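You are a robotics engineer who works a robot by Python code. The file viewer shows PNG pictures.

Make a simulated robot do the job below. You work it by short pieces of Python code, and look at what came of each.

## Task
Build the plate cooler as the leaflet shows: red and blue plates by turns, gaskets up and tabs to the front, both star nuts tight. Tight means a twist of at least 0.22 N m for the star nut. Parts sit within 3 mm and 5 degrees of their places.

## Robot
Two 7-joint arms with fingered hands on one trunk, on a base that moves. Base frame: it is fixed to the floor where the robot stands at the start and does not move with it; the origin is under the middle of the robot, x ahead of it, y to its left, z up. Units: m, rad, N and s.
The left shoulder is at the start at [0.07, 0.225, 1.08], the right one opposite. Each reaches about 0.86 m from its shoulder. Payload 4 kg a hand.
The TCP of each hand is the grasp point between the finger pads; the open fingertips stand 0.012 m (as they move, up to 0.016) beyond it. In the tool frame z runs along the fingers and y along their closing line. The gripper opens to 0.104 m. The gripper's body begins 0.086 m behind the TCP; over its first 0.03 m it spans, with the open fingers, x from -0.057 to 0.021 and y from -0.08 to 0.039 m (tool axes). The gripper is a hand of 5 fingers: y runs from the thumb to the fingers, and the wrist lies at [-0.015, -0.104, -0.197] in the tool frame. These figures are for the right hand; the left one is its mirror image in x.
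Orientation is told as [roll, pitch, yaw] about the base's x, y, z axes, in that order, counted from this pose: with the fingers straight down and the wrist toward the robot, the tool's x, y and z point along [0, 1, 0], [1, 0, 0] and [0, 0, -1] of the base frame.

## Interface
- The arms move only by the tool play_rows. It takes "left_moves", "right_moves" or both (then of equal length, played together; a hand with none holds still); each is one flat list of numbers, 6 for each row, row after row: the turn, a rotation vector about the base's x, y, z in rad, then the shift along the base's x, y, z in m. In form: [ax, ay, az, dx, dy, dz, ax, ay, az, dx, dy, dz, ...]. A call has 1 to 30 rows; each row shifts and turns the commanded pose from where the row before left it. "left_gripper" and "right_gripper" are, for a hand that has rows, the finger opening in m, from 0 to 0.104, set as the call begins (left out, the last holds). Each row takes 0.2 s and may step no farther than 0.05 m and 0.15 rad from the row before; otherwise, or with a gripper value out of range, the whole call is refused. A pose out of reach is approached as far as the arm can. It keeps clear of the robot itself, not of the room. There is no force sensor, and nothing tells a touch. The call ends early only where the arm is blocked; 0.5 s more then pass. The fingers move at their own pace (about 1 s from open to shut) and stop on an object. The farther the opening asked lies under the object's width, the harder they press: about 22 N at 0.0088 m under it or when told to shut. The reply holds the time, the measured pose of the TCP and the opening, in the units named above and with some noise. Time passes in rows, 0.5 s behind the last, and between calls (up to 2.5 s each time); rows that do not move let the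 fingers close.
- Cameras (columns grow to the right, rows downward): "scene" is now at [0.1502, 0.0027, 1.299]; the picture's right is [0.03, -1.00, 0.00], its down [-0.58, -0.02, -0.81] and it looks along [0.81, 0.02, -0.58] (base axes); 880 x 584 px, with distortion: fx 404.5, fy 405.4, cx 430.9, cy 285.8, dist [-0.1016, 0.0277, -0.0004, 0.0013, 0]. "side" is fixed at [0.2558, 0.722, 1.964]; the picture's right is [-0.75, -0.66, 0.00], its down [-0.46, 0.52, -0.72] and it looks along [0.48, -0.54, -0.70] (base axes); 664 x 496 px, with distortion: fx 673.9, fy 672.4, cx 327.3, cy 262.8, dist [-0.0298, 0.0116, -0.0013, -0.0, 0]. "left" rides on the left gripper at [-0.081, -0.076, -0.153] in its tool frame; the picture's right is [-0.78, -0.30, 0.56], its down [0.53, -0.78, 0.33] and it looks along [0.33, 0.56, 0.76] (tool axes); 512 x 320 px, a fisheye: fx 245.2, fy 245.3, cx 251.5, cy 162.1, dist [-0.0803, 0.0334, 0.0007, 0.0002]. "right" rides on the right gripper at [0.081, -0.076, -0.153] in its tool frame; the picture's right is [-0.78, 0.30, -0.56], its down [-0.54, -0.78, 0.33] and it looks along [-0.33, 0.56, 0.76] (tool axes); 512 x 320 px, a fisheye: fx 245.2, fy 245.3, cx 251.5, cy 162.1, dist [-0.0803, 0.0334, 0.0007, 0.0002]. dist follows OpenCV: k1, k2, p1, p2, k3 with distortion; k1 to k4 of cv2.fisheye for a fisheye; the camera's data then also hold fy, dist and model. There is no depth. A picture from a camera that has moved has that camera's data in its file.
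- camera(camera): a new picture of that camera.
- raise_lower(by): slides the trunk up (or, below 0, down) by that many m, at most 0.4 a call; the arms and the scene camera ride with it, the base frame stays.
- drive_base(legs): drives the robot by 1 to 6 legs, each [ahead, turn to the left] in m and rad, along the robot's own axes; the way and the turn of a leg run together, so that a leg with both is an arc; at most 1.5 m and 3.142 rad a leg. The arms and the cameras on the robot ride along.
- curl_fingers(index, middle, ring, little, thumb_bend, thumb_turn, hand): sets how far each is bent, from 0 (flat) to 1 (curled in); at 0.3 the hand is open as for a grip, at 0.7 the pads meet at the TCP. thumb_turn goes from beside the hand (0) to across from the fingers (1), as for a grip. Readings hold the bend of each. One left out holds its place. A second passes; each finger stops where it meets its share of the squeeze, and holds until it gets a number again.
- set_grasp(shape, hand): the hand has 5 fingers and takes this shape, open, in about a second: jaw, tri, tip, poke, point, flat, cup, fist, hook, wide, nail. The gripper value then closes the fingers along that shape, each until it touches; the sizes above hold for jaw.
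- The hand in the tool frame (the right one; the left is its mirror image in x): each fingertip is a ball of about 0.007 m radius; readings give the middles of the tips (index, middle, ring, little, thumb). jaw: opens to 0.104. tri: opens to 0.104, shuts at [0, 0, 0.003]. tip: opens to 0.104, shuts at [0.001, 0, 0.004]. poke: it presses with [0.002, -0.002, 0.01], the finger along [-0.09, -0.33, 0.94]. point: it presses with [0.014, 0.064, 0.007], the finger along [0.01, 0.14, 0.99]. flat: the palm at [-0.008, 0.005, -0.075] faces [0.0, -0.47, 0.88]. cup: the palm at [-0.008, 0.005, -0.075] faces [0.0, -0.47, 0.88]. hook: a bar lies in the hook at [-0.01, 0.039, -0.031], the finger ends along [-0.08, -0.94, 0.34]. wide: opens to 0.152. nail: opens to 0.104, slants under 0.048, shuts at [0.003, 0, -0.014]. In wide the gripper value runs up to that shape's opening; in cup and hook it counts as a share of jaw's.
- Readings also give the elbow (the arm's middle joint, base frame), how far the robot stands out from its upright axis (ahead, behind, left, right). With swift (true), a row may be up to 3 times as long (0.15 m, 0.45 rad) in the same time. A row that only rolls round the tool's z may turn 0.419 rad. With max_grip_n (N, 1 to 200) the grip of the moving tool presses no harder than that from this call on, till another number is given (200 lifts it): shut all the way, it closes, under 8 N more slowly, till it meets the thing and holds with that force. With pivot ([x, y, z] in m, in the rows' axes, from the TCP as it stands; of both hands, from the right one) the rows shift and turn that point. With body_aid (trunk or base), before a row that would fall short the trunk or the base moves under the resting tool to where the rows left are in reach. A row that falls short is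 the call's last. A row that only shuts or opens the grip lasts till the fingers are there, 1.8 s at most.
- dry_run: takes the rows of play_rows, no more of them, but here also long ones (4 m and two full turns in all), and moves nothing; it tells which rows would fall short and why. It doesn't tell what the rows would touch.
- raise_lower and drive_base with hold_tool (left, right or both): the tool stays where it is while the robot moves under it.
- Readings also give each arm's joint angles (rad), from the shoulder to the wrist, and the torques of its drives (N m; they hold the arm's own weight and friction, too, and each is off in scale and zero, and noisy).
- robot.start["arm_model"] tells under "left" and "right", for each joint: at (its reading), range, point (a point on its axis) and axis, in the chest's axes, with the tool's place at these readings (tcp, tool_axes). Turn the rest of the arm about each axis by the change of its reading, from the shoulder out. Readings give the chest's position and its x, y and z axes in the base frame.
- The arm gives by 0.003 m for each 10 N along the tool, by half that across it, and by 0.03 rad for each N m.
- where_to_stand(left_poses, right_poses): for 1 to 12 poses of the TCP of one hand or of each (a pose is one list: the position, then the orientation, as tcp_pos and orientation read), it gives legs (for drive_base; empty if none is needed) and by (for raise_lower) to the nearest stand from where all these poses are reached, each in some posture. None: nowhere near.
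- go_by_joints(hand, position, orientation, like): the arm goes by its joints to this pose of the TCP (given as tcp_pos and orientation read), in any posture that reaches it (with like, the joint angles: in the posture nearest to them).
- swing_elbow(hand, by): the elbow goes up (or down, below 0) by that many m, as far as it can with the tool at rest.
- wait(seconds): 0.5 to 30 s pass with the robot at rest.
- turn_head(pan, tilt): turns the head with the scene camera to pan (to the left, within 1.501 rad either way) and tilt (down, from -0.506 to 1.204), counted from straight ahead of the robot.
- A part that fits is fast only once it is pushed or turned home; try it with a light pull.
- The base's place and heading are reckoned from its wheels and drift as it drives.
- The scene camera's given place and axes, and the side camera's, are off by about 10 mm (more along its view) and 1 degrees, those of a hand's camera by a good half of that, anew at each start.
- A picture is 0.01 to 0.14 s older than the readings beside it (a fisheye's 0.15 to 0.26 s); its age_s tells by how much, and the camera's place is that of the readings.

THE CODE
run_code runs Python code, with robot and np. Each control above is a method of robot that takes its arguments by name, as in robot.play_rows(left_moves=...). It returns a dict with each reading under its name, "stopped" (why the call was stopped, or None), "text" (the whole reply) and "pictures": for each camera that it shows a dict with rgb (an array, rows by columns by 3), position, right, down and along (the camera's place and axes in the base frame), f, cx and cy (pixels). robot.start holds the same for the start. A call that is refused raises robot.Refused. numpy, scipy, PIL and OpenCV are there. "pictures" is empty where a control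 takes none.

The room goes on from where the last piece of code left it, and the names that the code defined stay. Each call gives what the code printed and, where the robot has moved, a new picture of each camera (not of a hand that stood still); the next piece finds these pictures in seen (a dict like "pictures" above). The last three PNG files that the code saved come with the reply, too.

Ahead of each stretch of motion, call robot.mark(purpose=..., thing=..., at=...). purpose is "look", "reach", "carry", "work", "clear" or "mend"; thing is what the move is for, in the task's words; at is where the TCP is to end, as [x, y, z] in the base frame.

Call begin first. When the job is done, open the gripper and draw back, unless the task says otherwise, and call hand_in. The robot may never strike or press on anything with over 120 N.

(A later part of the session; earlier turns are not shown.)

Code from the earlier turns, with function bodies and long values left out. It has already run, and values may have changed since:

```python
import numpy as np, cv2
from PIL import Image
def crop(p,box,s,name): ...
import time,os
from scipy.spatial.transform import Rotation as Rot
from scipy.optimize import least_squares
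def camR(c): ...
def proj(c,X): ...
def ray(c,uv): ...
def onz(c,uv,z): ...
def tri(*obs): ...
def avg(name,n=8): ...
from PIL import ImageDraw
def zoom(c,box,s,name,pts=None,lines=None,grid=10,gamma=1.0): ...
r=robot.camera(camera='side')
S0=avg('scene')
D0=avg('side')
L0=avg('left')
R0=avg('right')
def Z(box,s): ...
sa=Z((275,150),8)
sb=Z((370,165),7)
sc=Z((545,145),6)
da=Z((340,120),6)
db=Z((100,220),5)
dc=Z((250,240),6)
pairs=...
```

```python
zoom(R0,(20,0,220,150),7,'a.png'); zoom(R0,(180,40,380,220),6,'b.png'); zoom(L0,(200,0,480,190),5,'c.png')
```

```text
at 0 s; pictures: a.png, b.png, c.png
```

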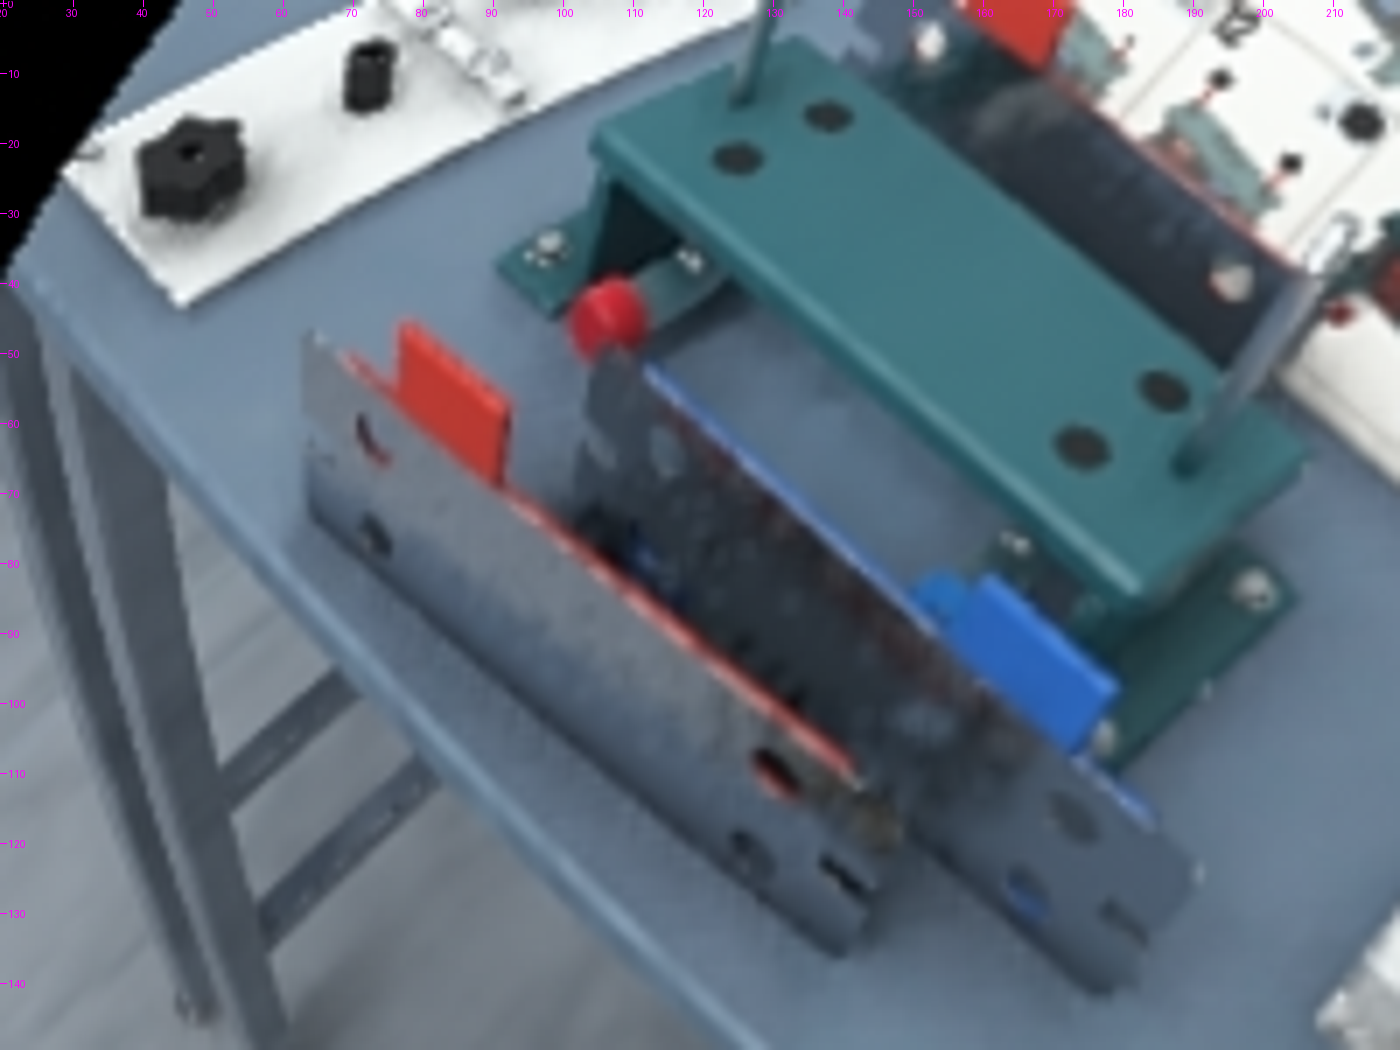

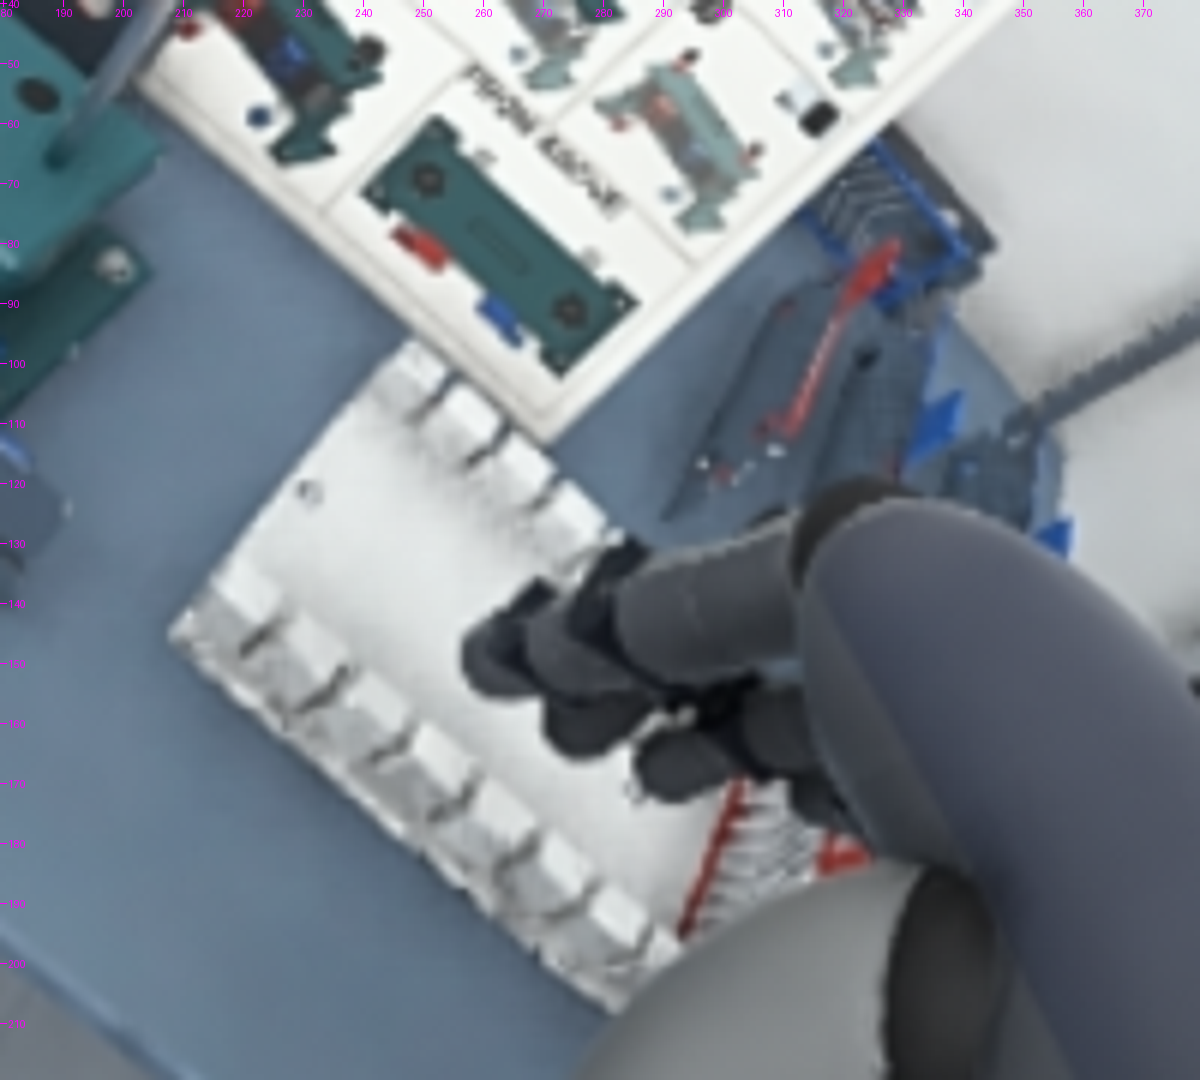

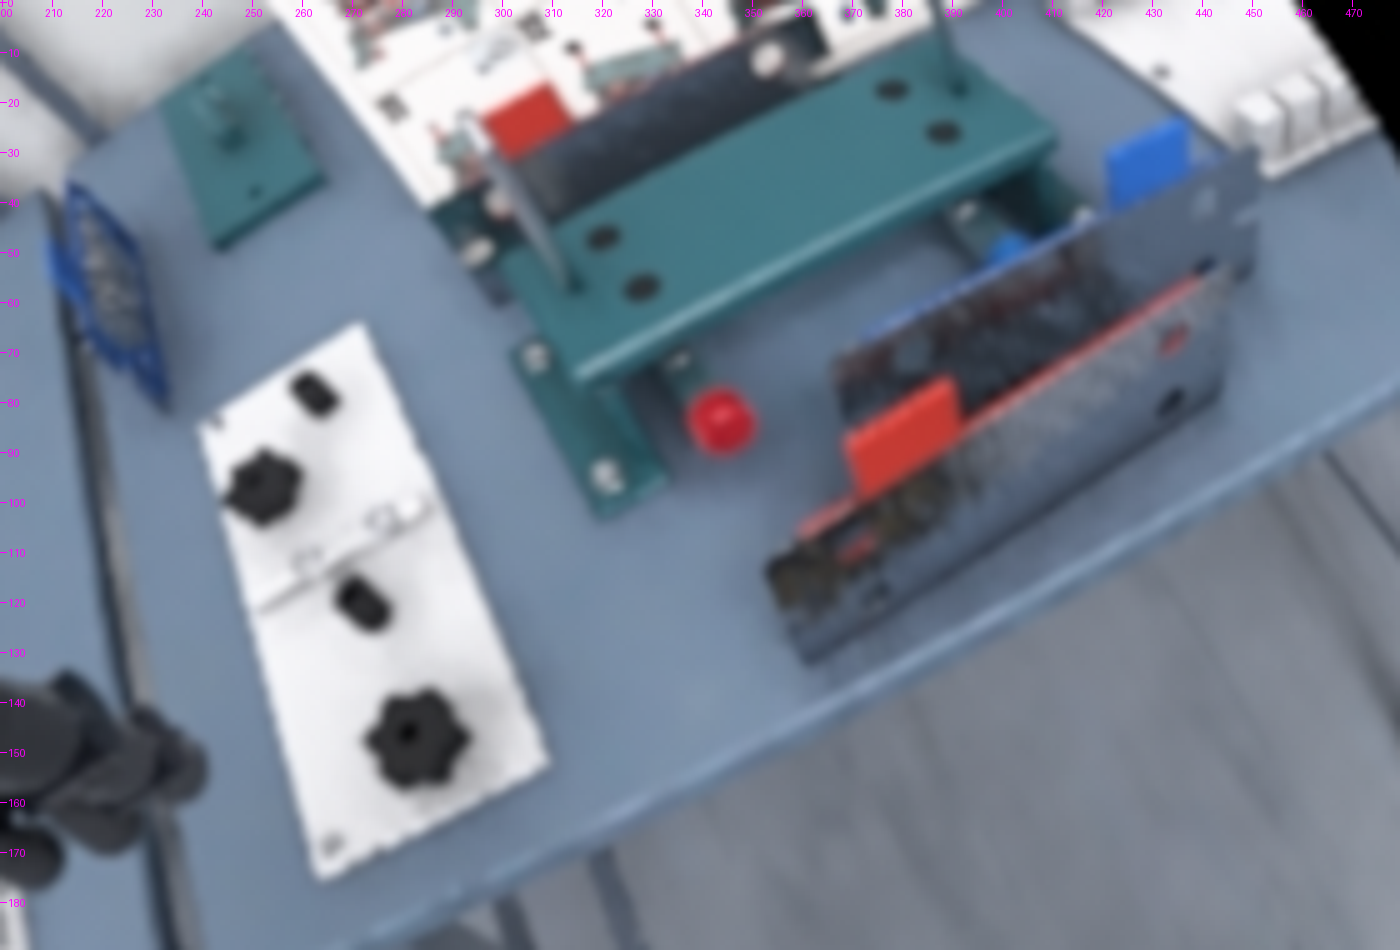

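```python
ra=Z((20,0),7);rb=Z((180,40),6);lc=Z((200,0),5)
PICS={'S0':(S0,'scene',0),'D0':(D0,'side',None),'L0':(L0,'left',0),'R0':(R0,'right',0)}
OBS=[]
for k,(a,b) in pairs.items():
    w=0.35 if k.startswith(('port','rackS','nut','ppN','ppF')) else 0.7
    OBS+= [('S0',k,a,w),('D0',k,b,w)]
for k,p in dict(portFL=ra(828,117),portNL=ra(738,159),portFR=ra(1164,391),portNR=ra(1082,448),nutN=ra(190,152),rackS1=rb(309,492),rackS2=rb(637,790)).items(): OBS.append(('R0',k,p,.35))
for k,p in dict(rodL=ra(741,99),rodR=ra(1185,466),slvN=ra(376,50),trayNR=ra(183,307),trayNL=ra(62,173),R1tabL=ra(402,322),R1tabR=ra(512,402),B1tabL=ra(990,578),B1tabR=ra(1117,688),leafBR=rb(548,444),B5tabF=rb(1070,520)).items(): OBS.append(('R0',k,p,.8))
for k,p in dict(portFL=lc(604,238),portNL=lc(642,287),portFR=lc(892,90),portNR=lc(943,133),nutN=lc(408,733),ppN=lc(256,191),rackS1=lc(1161,71)).items(): OBS.append(('L0',k,p,.4))
for k,p in dict(trayFL=lc(197,428),trayFR=lc(361,321),trayNL=lc(320,881),trayNR=lc(550,765),R1tabL=lc(845,437),R1tabR=lc(950,377),B1tabL=lc(1105,152),B1tabR=lc(1185,115),R2tabL=lc(480,115),R2tabR=lc(549,81),B2botN=lc(167,412)).items(): OBS.append(('L0',k,p,.8))
CAL={k:np.zeros(6) for k in('scene','side','left','right')}
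STN={0:np.zeros(3)}
PT={k:tri((S0,a),(D0,b))[0] for k,(a,b) in pairs.items()}
def Rz(a): return Rot.from_rotvec([0,0,a]).as_matrix()
def corr(c,name,st=None,cal=None,stn=None):
    cal=CAL[name] if cal is None else cal
    R=camR(c); U,_,Vt=np.linalg.svd(R); R=U@Vt
    p=c['position']+R@cal[3:]; R=R@Rot.from_rotvec(cal[:3]).as_matrix()
    if st is not None:
        s=STN[st] if stn is None else stn
        p=Rz(s[2])@p+[s[0],s[1],0]; R=Rz(s[2])@R
    o=dict(c); o['position']=p; o['right'],o['down'],o['along']=R.T; return o
LEVEL=[['trayFL','trayFR','trayNL','trayNR'],['portFL','portNL','portFR','portNR'],['ppN','ppF'],['rackS1','rackS2'],['nutN','nutF'],['slvN','slvF'],['R1tabL','R1tabR','B1tabL','B1tabR','R2tabL','R2tabR','B2tabN','B2tabF']]
from scipy.sparse import lil_matrix
def BA(verbose=True):
    cn=list(CAL);sn=[s for s in STN if s!=REF];pn=sorted({o[1] for o in OBS})
    x0=np.concatenate([CAL[c] for c in cn]+[STN[s] for s in sn]+[PT[p] for p in pn])
    by={}
    for o in OBS: by.setdefault(o[0],[]).append(o)
    def un(x):
        cal={c:x[6*i:6*i+6] for i,c in enumerate(cn)};o=6*len(cn)
        st={s:x[o+3*i:o+3*i+3] for i,s in enumerate(sn)};st[REF]=np.zeros(3);o+=3*len(sn)
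        return cal,st,{p:x[o+3*i:o+3*i+3] for i,p in enumerate(pn)}
    def f(x,rep=False):
        cal,st,pt=un(x);r=[]
        for pic,os_ in by.items():
            c,name,s=PICS[pic];cc=corr(c,name,s,cal[name],None if s is None else st[s])
            e=proj(cc,[pt[o[1]] for o in os_])-np.array([o[2] for o in os_])
            if rep: print(pic,'rms',np.sqrt((e**2).mean()).round(2),[(o[1],ee.round(1)) for o,ee in zip(os_,e) if np.linalg.norm(ee)>2.5*o[3]])
            r.append((e/np.array([o[3] for o in os_])[:,None]).ravel())
        for c in cn:
            k=1 if c in('scene','side') else .6
            r.append(cal[c]/(k*np.array([.012,.012,.012,.007,.007,.01])))
        for s in sn: r.append(st[s]/np.array([.05,.05,.05]))
        for g in LEVEL:
            z=np.array([pt[k][2] for k in g if k in pt]); r.append((z-z.mean())/.0004)
        return np.concatenate(r)
    s=least_squares(f,x0,loss='soft_l1',f_scale=2,x_scale=0.01)
    cal,st,pt=un(s.x);CAL.update(cal);STN.update(st);PT.update(pt)
    if verbose:
        f(s.x,True)
        sd=np.sqrt(np.diag(np.linalg.inv(s.jac.T@s.jac)))
        for i,c in enumerate(cn): print(c,cal[c],'+-',sd[6*i:6*i+6])
        print(st)
REF=0
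BA()
for k in pairs: print(k,PT[k])
```

```text
S0 rms 0.18 []
D0 rms 0.22 []
R0 rms 0.45 []
L0 rms 0.33 []
scene [-0.0064 -0.0073  0.0045  0.0017  0.0072  0.0074] +- [0.0029 0.0044 0.0035 0.0034 0.0037 0.0042]
side [-0.0012  0.0126  0.0034  0.0051 -0.0022 -0.0043] +- [0.0039 0.0042 0.0041 0.0056 0.005  0.0088]
left [ 0.0099  0.0035  0.0038 -0.0001 -0.0004  0.0008] +- [0.0048 0.0038 0.0041 0.003  0.003  0.0039]
right [ 0.0044  0.0021 -0.0072 -0.0002 -0.0024 -0.0026] +- [0.0047 0.0042 0.0042 0.0033 0.0033 0.0041]
{0: array([0., 0., 0.])}
trayFL [1.0138 0.2648 0.8492]
trayFR [1.0027 0.1644 0.8492]
trayNL [0.7469 0.2988 0.8491]
trayNR [0.7336 0.2005 0.8491]
portFL [0.8761 0.062  0.911 ]
portNL [0.8405 0.0667 0.9111]
portFR [ 0.8576 -0.0813  0.9109]
portNR [ 0.8218 -0.0767  0.9109]
tipL [0.8618 0.086  1.0044]
tipR [ 0.8367 -0.1007  1.004 ]
rodL [0.8623 0.0866 0.9105]
rodR [ 0.8369 -0.1015  0.9109]
ppN [1.1604 0.1644 0.8581]
ppF [1.3467 0.1408 0.8581]
ppNL [1.1427 0.2049 0.8574]
rackS1 [ 0.8392 -0.2372  0.8523]
rackS2 [ 0.8181 -0.399   0.8523]
nutN [0.7638 0.2368 0.8719]
nutF [0.9263 0.2458 0.8718]
slvN [0.837  0.2314 0.8713]
slvF [0.9637 0.2029 0.8713]
wL [0.878  0.2445 0.8588]
wR [0.8725 0.2072 0.8584]
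R1tabL [0.709  0.0641 0.9438]
R1tabR [0.7062 0.0241 0.9439]
B1tabL [ 0.7423 -0.0888  0.9437]
B1tabR [ 0.7369 -0.1281  0.9438]
R2tabL [0.9492 0.0676 0.9438]
R2tabR [0.9429 0.0302 0.9438]
B2tabN [1.0754 0.2707 0.9437]
B2tabF [1.1161 0.2636 0.9438]
B2botN [1.043  0.2773 0.849 ]
B2topF [1.2418 0.2491 0.9161]
R3tabF [ 0.7895 -0.4376  0.9465]
R3tabN [ 0.7486 -0.4315  0.9486]
R4tabF [ 0.7805 -0.49    0.9486]
R4tabN [ 0.7425 -0.4863  0.9471]
B5tabF [ 1.0452 -0.5465  0.9424]
B5tabN [ 1.0075 -0.5435  0.9384]
B4botN [ 0.9739 -0.4458  0.8481]
leafTL [1.1382 0.0851 1.1116]
leafTR [ 1.087  -0.3337  1.111 ]
leafBR [ 0.935  -0.3127  0.8565]
at 0 s; pictures: none, as the robot has not moved
```

```python
def C(p): c,n,s=PICS[p]; return corr(c,n,s)
def setframe():
    global O,YAW,RT
    O=np.mean([PT[k] for k in('portFL','portNL','portFR','portNR')],0)
    d=(PT['portFL']+PT['portNL']-PT['portFR']-PT['portNR']); YAW=np.arctan2(-d[0],d[1]); RT=Rz(YAW)
setframe()
def toT(X): return (np.array(X)-[O[0],O[1],0])@RT
def frT(X): return np.array(X)@RT.T+[O[0],O[1],0]
print(O,np.degrees(YAW))
for k in pairs: print(k,toT(PT[k]))
ZT=0.847
Dc=C('D0');Sc=C('S0');Rc=C('R0')
zb=Z((180,110),5)
for n,p,z in [('R5 tab l',zb(530,178),.9438),('R5 tab r',zb(592,148),.9438),('R5 top l',zb(480,248),.917),('B3 bot l',db(490,243),ZT),('B3 top l',db(470,137),.917),('B3 tab l',db(536,57),.9438),
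  ('B4 tab f',da(294,271),.9438),('B4 tab n',da(361,310),.9438),('R6 bot n',da(362,634),ZT),('B5 bot n',da(538,446),ZT),('B5 top f',da(212,120),.917),('tbl far R',da(168,52),ZT),('tbl far L',(76,278),ZT),('leaf base L',db(513,305),ZT),('leaf BL',db(765,541),ZT),
  ('pp1',db(82,213),.858),('pp2',db(228,135),.858),('pp3',db(499,400),.858),('pp4',db(350,482),.858)]:
    print(n,toT(onz(Dc,p,z)))
for n,p,z in [('tbl near R',(807,351),ZT),('tbl near L',(250,295),ZT),('R1 bot L',sb(100,970),ZT),('R1 bot R',sb(945,1008),ZT),('B1 bot R',sb(1172,930),ZT),('B6 top R',sc(485,98),.917),('R6 tab f',sc(390,157),.9438)]:
    print(n,toT(onz(Sc,p,z)))
print(toT([0,0,0]))
for pos in ([1.38,-.25,.93],[1.3,0,.93],[1.05,-.55,.93]):
    print(robot.where_to_stand(right_poses=[pos+[0,0,0]])['text'])
zoom(D0,(270,125,380,200),10,'a.png')
```

```text
[ 0.849  -0.0073  0.911 ] -7.378963733141571
trayFL [0.1285 0.291  0.8492]
trayFR [0.1304 0.19   0.8492]
trayNL [-0.1406  0.2904  0.8491]
trayNR [-0.1411  0.1913  0.8491]
portFL [0.018  0.0722 0.911 ]
portNL [-0.018   0.0723  0.9111]
portFR [ 0.0181 -0.0723  0.9109]
portNR [-0.0181 -0.0723  0.9109]
tipL [0.0007 0.0942 1.0044]
tipR [-0.0002 -0.0942  1.004 ]
rodL [0.0011 0.0949 0.9105]
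rodR [ 0.0001 -0.095   0.9109]
ppN [0.2867 0.2103 0.8581]
ppF [0.4745 0.2108 0.8581]
ppNL [0.264  0.2482 0.8574]
rackS1 [ 0.0198 -0.2292  0.8523]
rackS2 [ 0.0197 -0.3924  0.8523]
nutN [-0.1159  0.2311  0.8719]
nutF [0.0441 0.261  0.8718]
slvN [-0.0426  0.2352  0.8713]
slvF [0.0867 0.2232 0.8713]
wL [-0.0036  0.2535  0.8588]
wR [-0.0042  0.2158  0.8584]
R1tabL [-0.1481  0.0529  0.9438]
R1tabR [-0.1457  0.0129  0.9439]
B1tabL [-0.0953 -0.0945  0.9437]
B1tabR [-0.0957 -0.1342  0.9438]
R2tabL [0.0897 0.0872 0.9438]
R2tabR [0.0883 0.0493 0.9438]
B2tabN [0.1889 0.3048 0.9437]
B2tabF [0.2301 0.303  0.9438]
B2botN [0.1558 0.3072 0.849 ]
B2topF [0.3566 0.3048 0.9161]
R3tabF [-0.0037 -0.4343  0.9465]
R3tabN [-0.0452 -0.4335  0.9486]
R4tabF [-0.0059 -0.4875  0.9486]
R4tabN [-0.0441 -0.4886  0.9471]
B5tabF [ 0.2638 -0.5095  0.9424]
B5tabN [ 0.2261 -0.5114  0.9384]
B4botN [ 0.1802 -0.4188  0.8481]
leafTL [0.2749 0.1288 1.1116]
leafTR [ 0.2779 -0.2931  1.111 ]
leafBR [ 0.1245 -0.2918  0.8565]
R5 tab l [ 0.5029 -0.2781  0.9438]
R5 tab r [ 0.5029 -0.3211  0.9438]
R5 top l [ 0.501 -0.241  0.917]
B3 bot l [0.3576 0.1136 0.847 ]
B3 top l [0.3564 0.1146 0.917 ]
B3 tab l [0.3551 0.0752 0.9438]
B4 tab f [ 0.2604 -0.4212  0.9438]
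B4 tab n [ 0.222  -0.4226  0.9438]
R6 bot n [ 0.1486 -0.358   0.847 ]
B5 bot n [ 0.1854 -0.5095  0.847 ]
B5 top f [ 0.3926 -0.5047  0.917 ]
tbl far R [ 0.522  -0.6072  0.847 ]
tbl far L [0.5175 0.3452 0.847 ]
leaf base L [0.3162 0.1287 0.847 ]
leaf BL [0.1244 0.1279 0.847 ]
pp1 [0.4919 0.2524 0.858 ]
pp2 [0.4936 0.1722 0.858 ]
pp3 [0.261  0.1722 0.858 ]
pp4 [0.2632 0.2486 0.858 ]
tbl near R [-0.1784 -0.604   0.847 ]
tbl near L [-0.17    0.3457  0.847 ]
R1 bot L [-0.1551  0.0927  0.847 ]
R1 bot R [-0.1388 -0.1175  0.847 ]
B1 bot R [-0.0985 -0.1749  0.847 ]
B6 top R [ 0.4888 -0.4467  0.917 ]
R6 tab f [ 0.3174 -0.3618  0.9438]
[-0.8429 -0.1018  0.    ]
legs: [[0.0, -0.124], [0.6047, 0.0], [0.0, 0.648]]
by: 0.1
legs: [[0.6, 0.0], [0.0, 0.262]]
by: 0.1
legs: [[0.0, -0.166], [0.4562, 0.0], [0.0, 0.166]]
by: 0.0
at 0 s; pictures: scene, side, a.png
```

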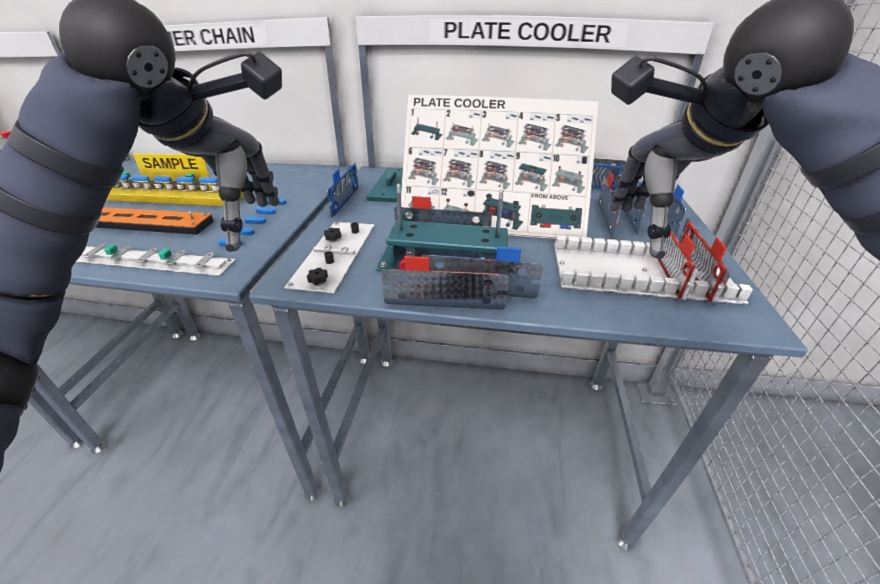

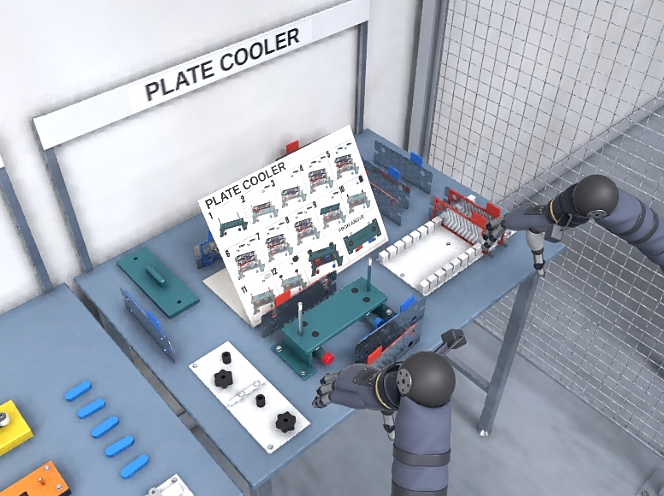

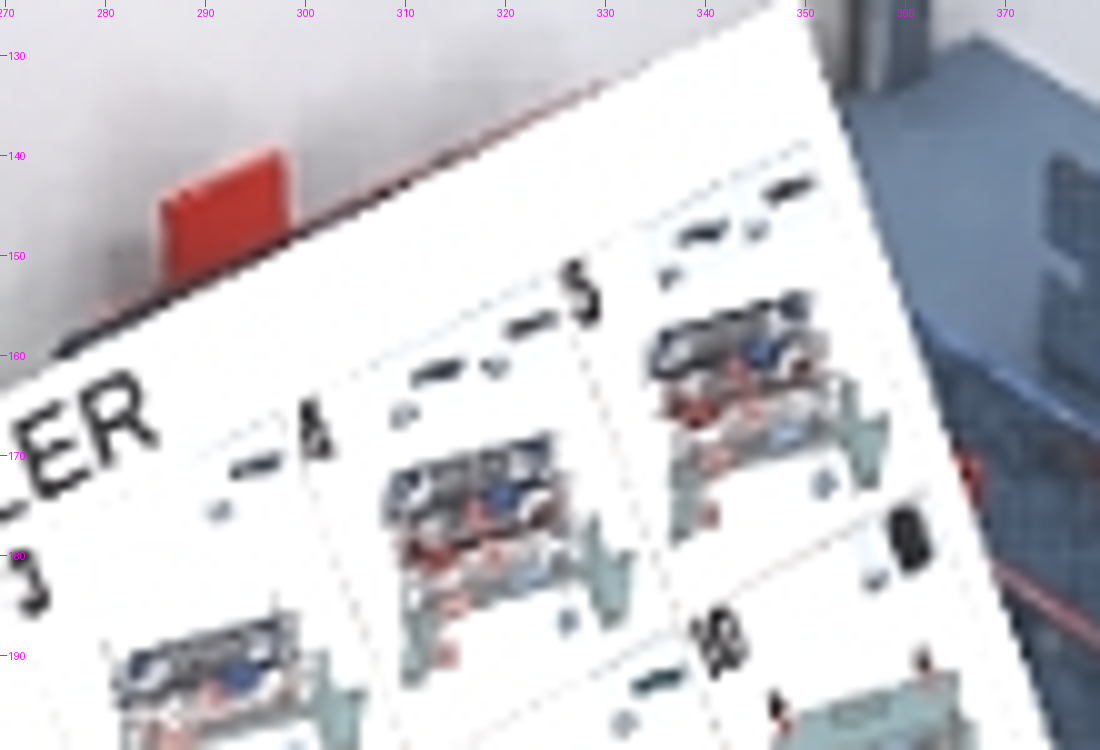

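```python
AM=robot.start['arm_model']
def rodr(a,t):
    K=np.array([[0,-a[2],a[1]],[a[2],0,-a[0]],[-a[1],a[0],0]]);return np.eye(3)+np.sin(t)*K+(1-np.cos(t))*K@K
ARM={h:dict(at=np.array(m['at']),pt=np.array(m['point']),ax=np.array([np.array(a)/np.linalg.norm(a) for a in m['axis']]),rng=np.array(m['range']),tcp=np.array(m['tcp']),R=Rot.from_matrix(np.array(m['tool_axes']).T).as_matrix()) for h,m in AM.items()}
def fk(h,q):
    m=ARM[h];R=np.eye(3);t=np.zeros(3);P=[];A=[]
    for i in range(7):
        P.append(R@m['pt'][i]+t);A.append(R@m['ax'][i])
        Ri=rodr(m['ax'][i],q[i]-m['at'][i]); t=t+R@(m['pt'][i]-Ri@m['pt'][i]); R=R@Ri
    return R@m['tcp']+t,R@m['R'],np.array(P),np.array(A)
for h in ARM:
    p,R,P,A=fk(h,ARM[h]['at']); print(h,p,np.linalg.norm(P[3]-P[1]),np.linalg.norm(P[5]-P[3]),R.T@(P[5]-p))
    for q4 in(0.035,0.3,1,2.5):
        q=ARM[h]['at'].copy();q[3]=q4;_,_,P,_=fk(h,q);print(q4,np.linalg.norm(P[5]-P[1]))
R00=np.array([[0,1,0],[1,0,0],[0,0,-1.]]).T
def o2R(o): return Rot.from_euler('xyz',o).as_matrix()@R00
def R2o(R): return Rot.from_matrix(R@R00.T).as_euler('xyz')
# fixed things
for n,a,b in [('signTL',(356,17),(33,118)),('signTR',(713,23),(370,-2)),('signBL',(358,44),(43,147)),('postL foot',(371,166),(84,272))]:
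    X,e=tri((Sc,a),(Dc,b));print(n,toT(X),e)
for n,p in [('wall-floor',(520,376)),('wall-floor2',(410,365)),('fence post foot',(662,398)),('fence-floor',(700,470)),('fence-floor2',(740,570)),('leg R',(625,545)),('leg L',(341,503)),('legBR',(596,388))]:
    print(n,toT(onz(Sc,p,0.)))
print('postR foot',toT(onz(Dc,da(118,82),ZT)))
for pos in ([1.6,-.2,.93],[-1.38,.25,.93],[-1.6,.25,.93]):
    print(pos,robot.where_to_stand(right_poses=[pos+[0,0,0]])['text'])
for p in[(15,266),(55,275),(80,297),(92,318)]: print('base',[onz(Rc,p,z) for z in(.2,.3)])
zoom(S0,(580,0,880,280),4,'a.png',grid=20); zoom(D0,(470,160,664,300),6,'b.png'); zoom(D0,(300,320,480,496),6,'c.png')
```

```text
left [ 0.5858  0.2347 -0.0057] 0.3305719891339858 0.3106298279302874 [ 0.015  -0.1044 -0.1972]
0.035 0.6405517968327075
0.3 0.6387541433459153
1 0.5808853089098883
2.5 0.24054021842521153
right [ 0.5839 -0.2324 -0.0095] 0.33060074107599935 0.31068076863558836 [-0.015  -0.1044 -0.1973]
0.035 0.6406362765212787
0.3 0.638824061583107
1 0.5809114795849112
2.5 0.2404682273028547
signTL [0.523  0.3183 1.2644] [0.3, 0.3]
signTR [ 0.5038 -0.5741  1.2619] [1.7, 1.3]
signBL [0.5212 0.3185 1.1984] [0.2, 0.3]
postL foot [0.5329 0.3177 0.8413] [1.0, 1.3]
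wall-floor [ 0.483  -0.2585  0.    ]
wall-floor2 [0.476  0.2077 0.    ]
fence post foot [ 0.4407 -0.8274  0.    ]
fence-floor [ 0.1329 -0.8743  0.    ]
fence-floor2 [-0.1763 -0.8828  0.    ]
leg R [-0.1451 -0.5647  0.    ]
leg L [-0.1449  0.3079  0.    ]
legBR [ 0.4599 -0.5668  0.    ]
postR foot [ 0.519  -0.5696  0.847 ]
[1.6, -0.2, 0.93] legs: None
by: None
[-1.38, 0.25, 0.93] legs: [[0.0, -0.197], [-1.1473, 0.0], [0.0, 0.197]]
by: 0.1
[-1.6, 0.25, 0.93] legs: [[0.0, -0.185], [-1.2209, 0.0], [0.0, -0.339]]
by: 0.0
base [array([0.2042, 0.1714, 0.2   ]), array([0.2338, 0.1402, 0.3   ])]
base [array([ 0.2806, -0.0006,  0.2   ]), array([ 0.3028, -0.0151,  0.3   ])]
base [array([ 0.2564, -0.1293,  0.2   ]), array([ 0.2809, -0.1312,  0.3   ])]
base [array([ 0.1963, -0.2053,  0.2   ]), array([ 0.2267, -0.1998,  0.3   ])]
at 0 s; pictures: scene, side, a.png, b.png, c.png
```

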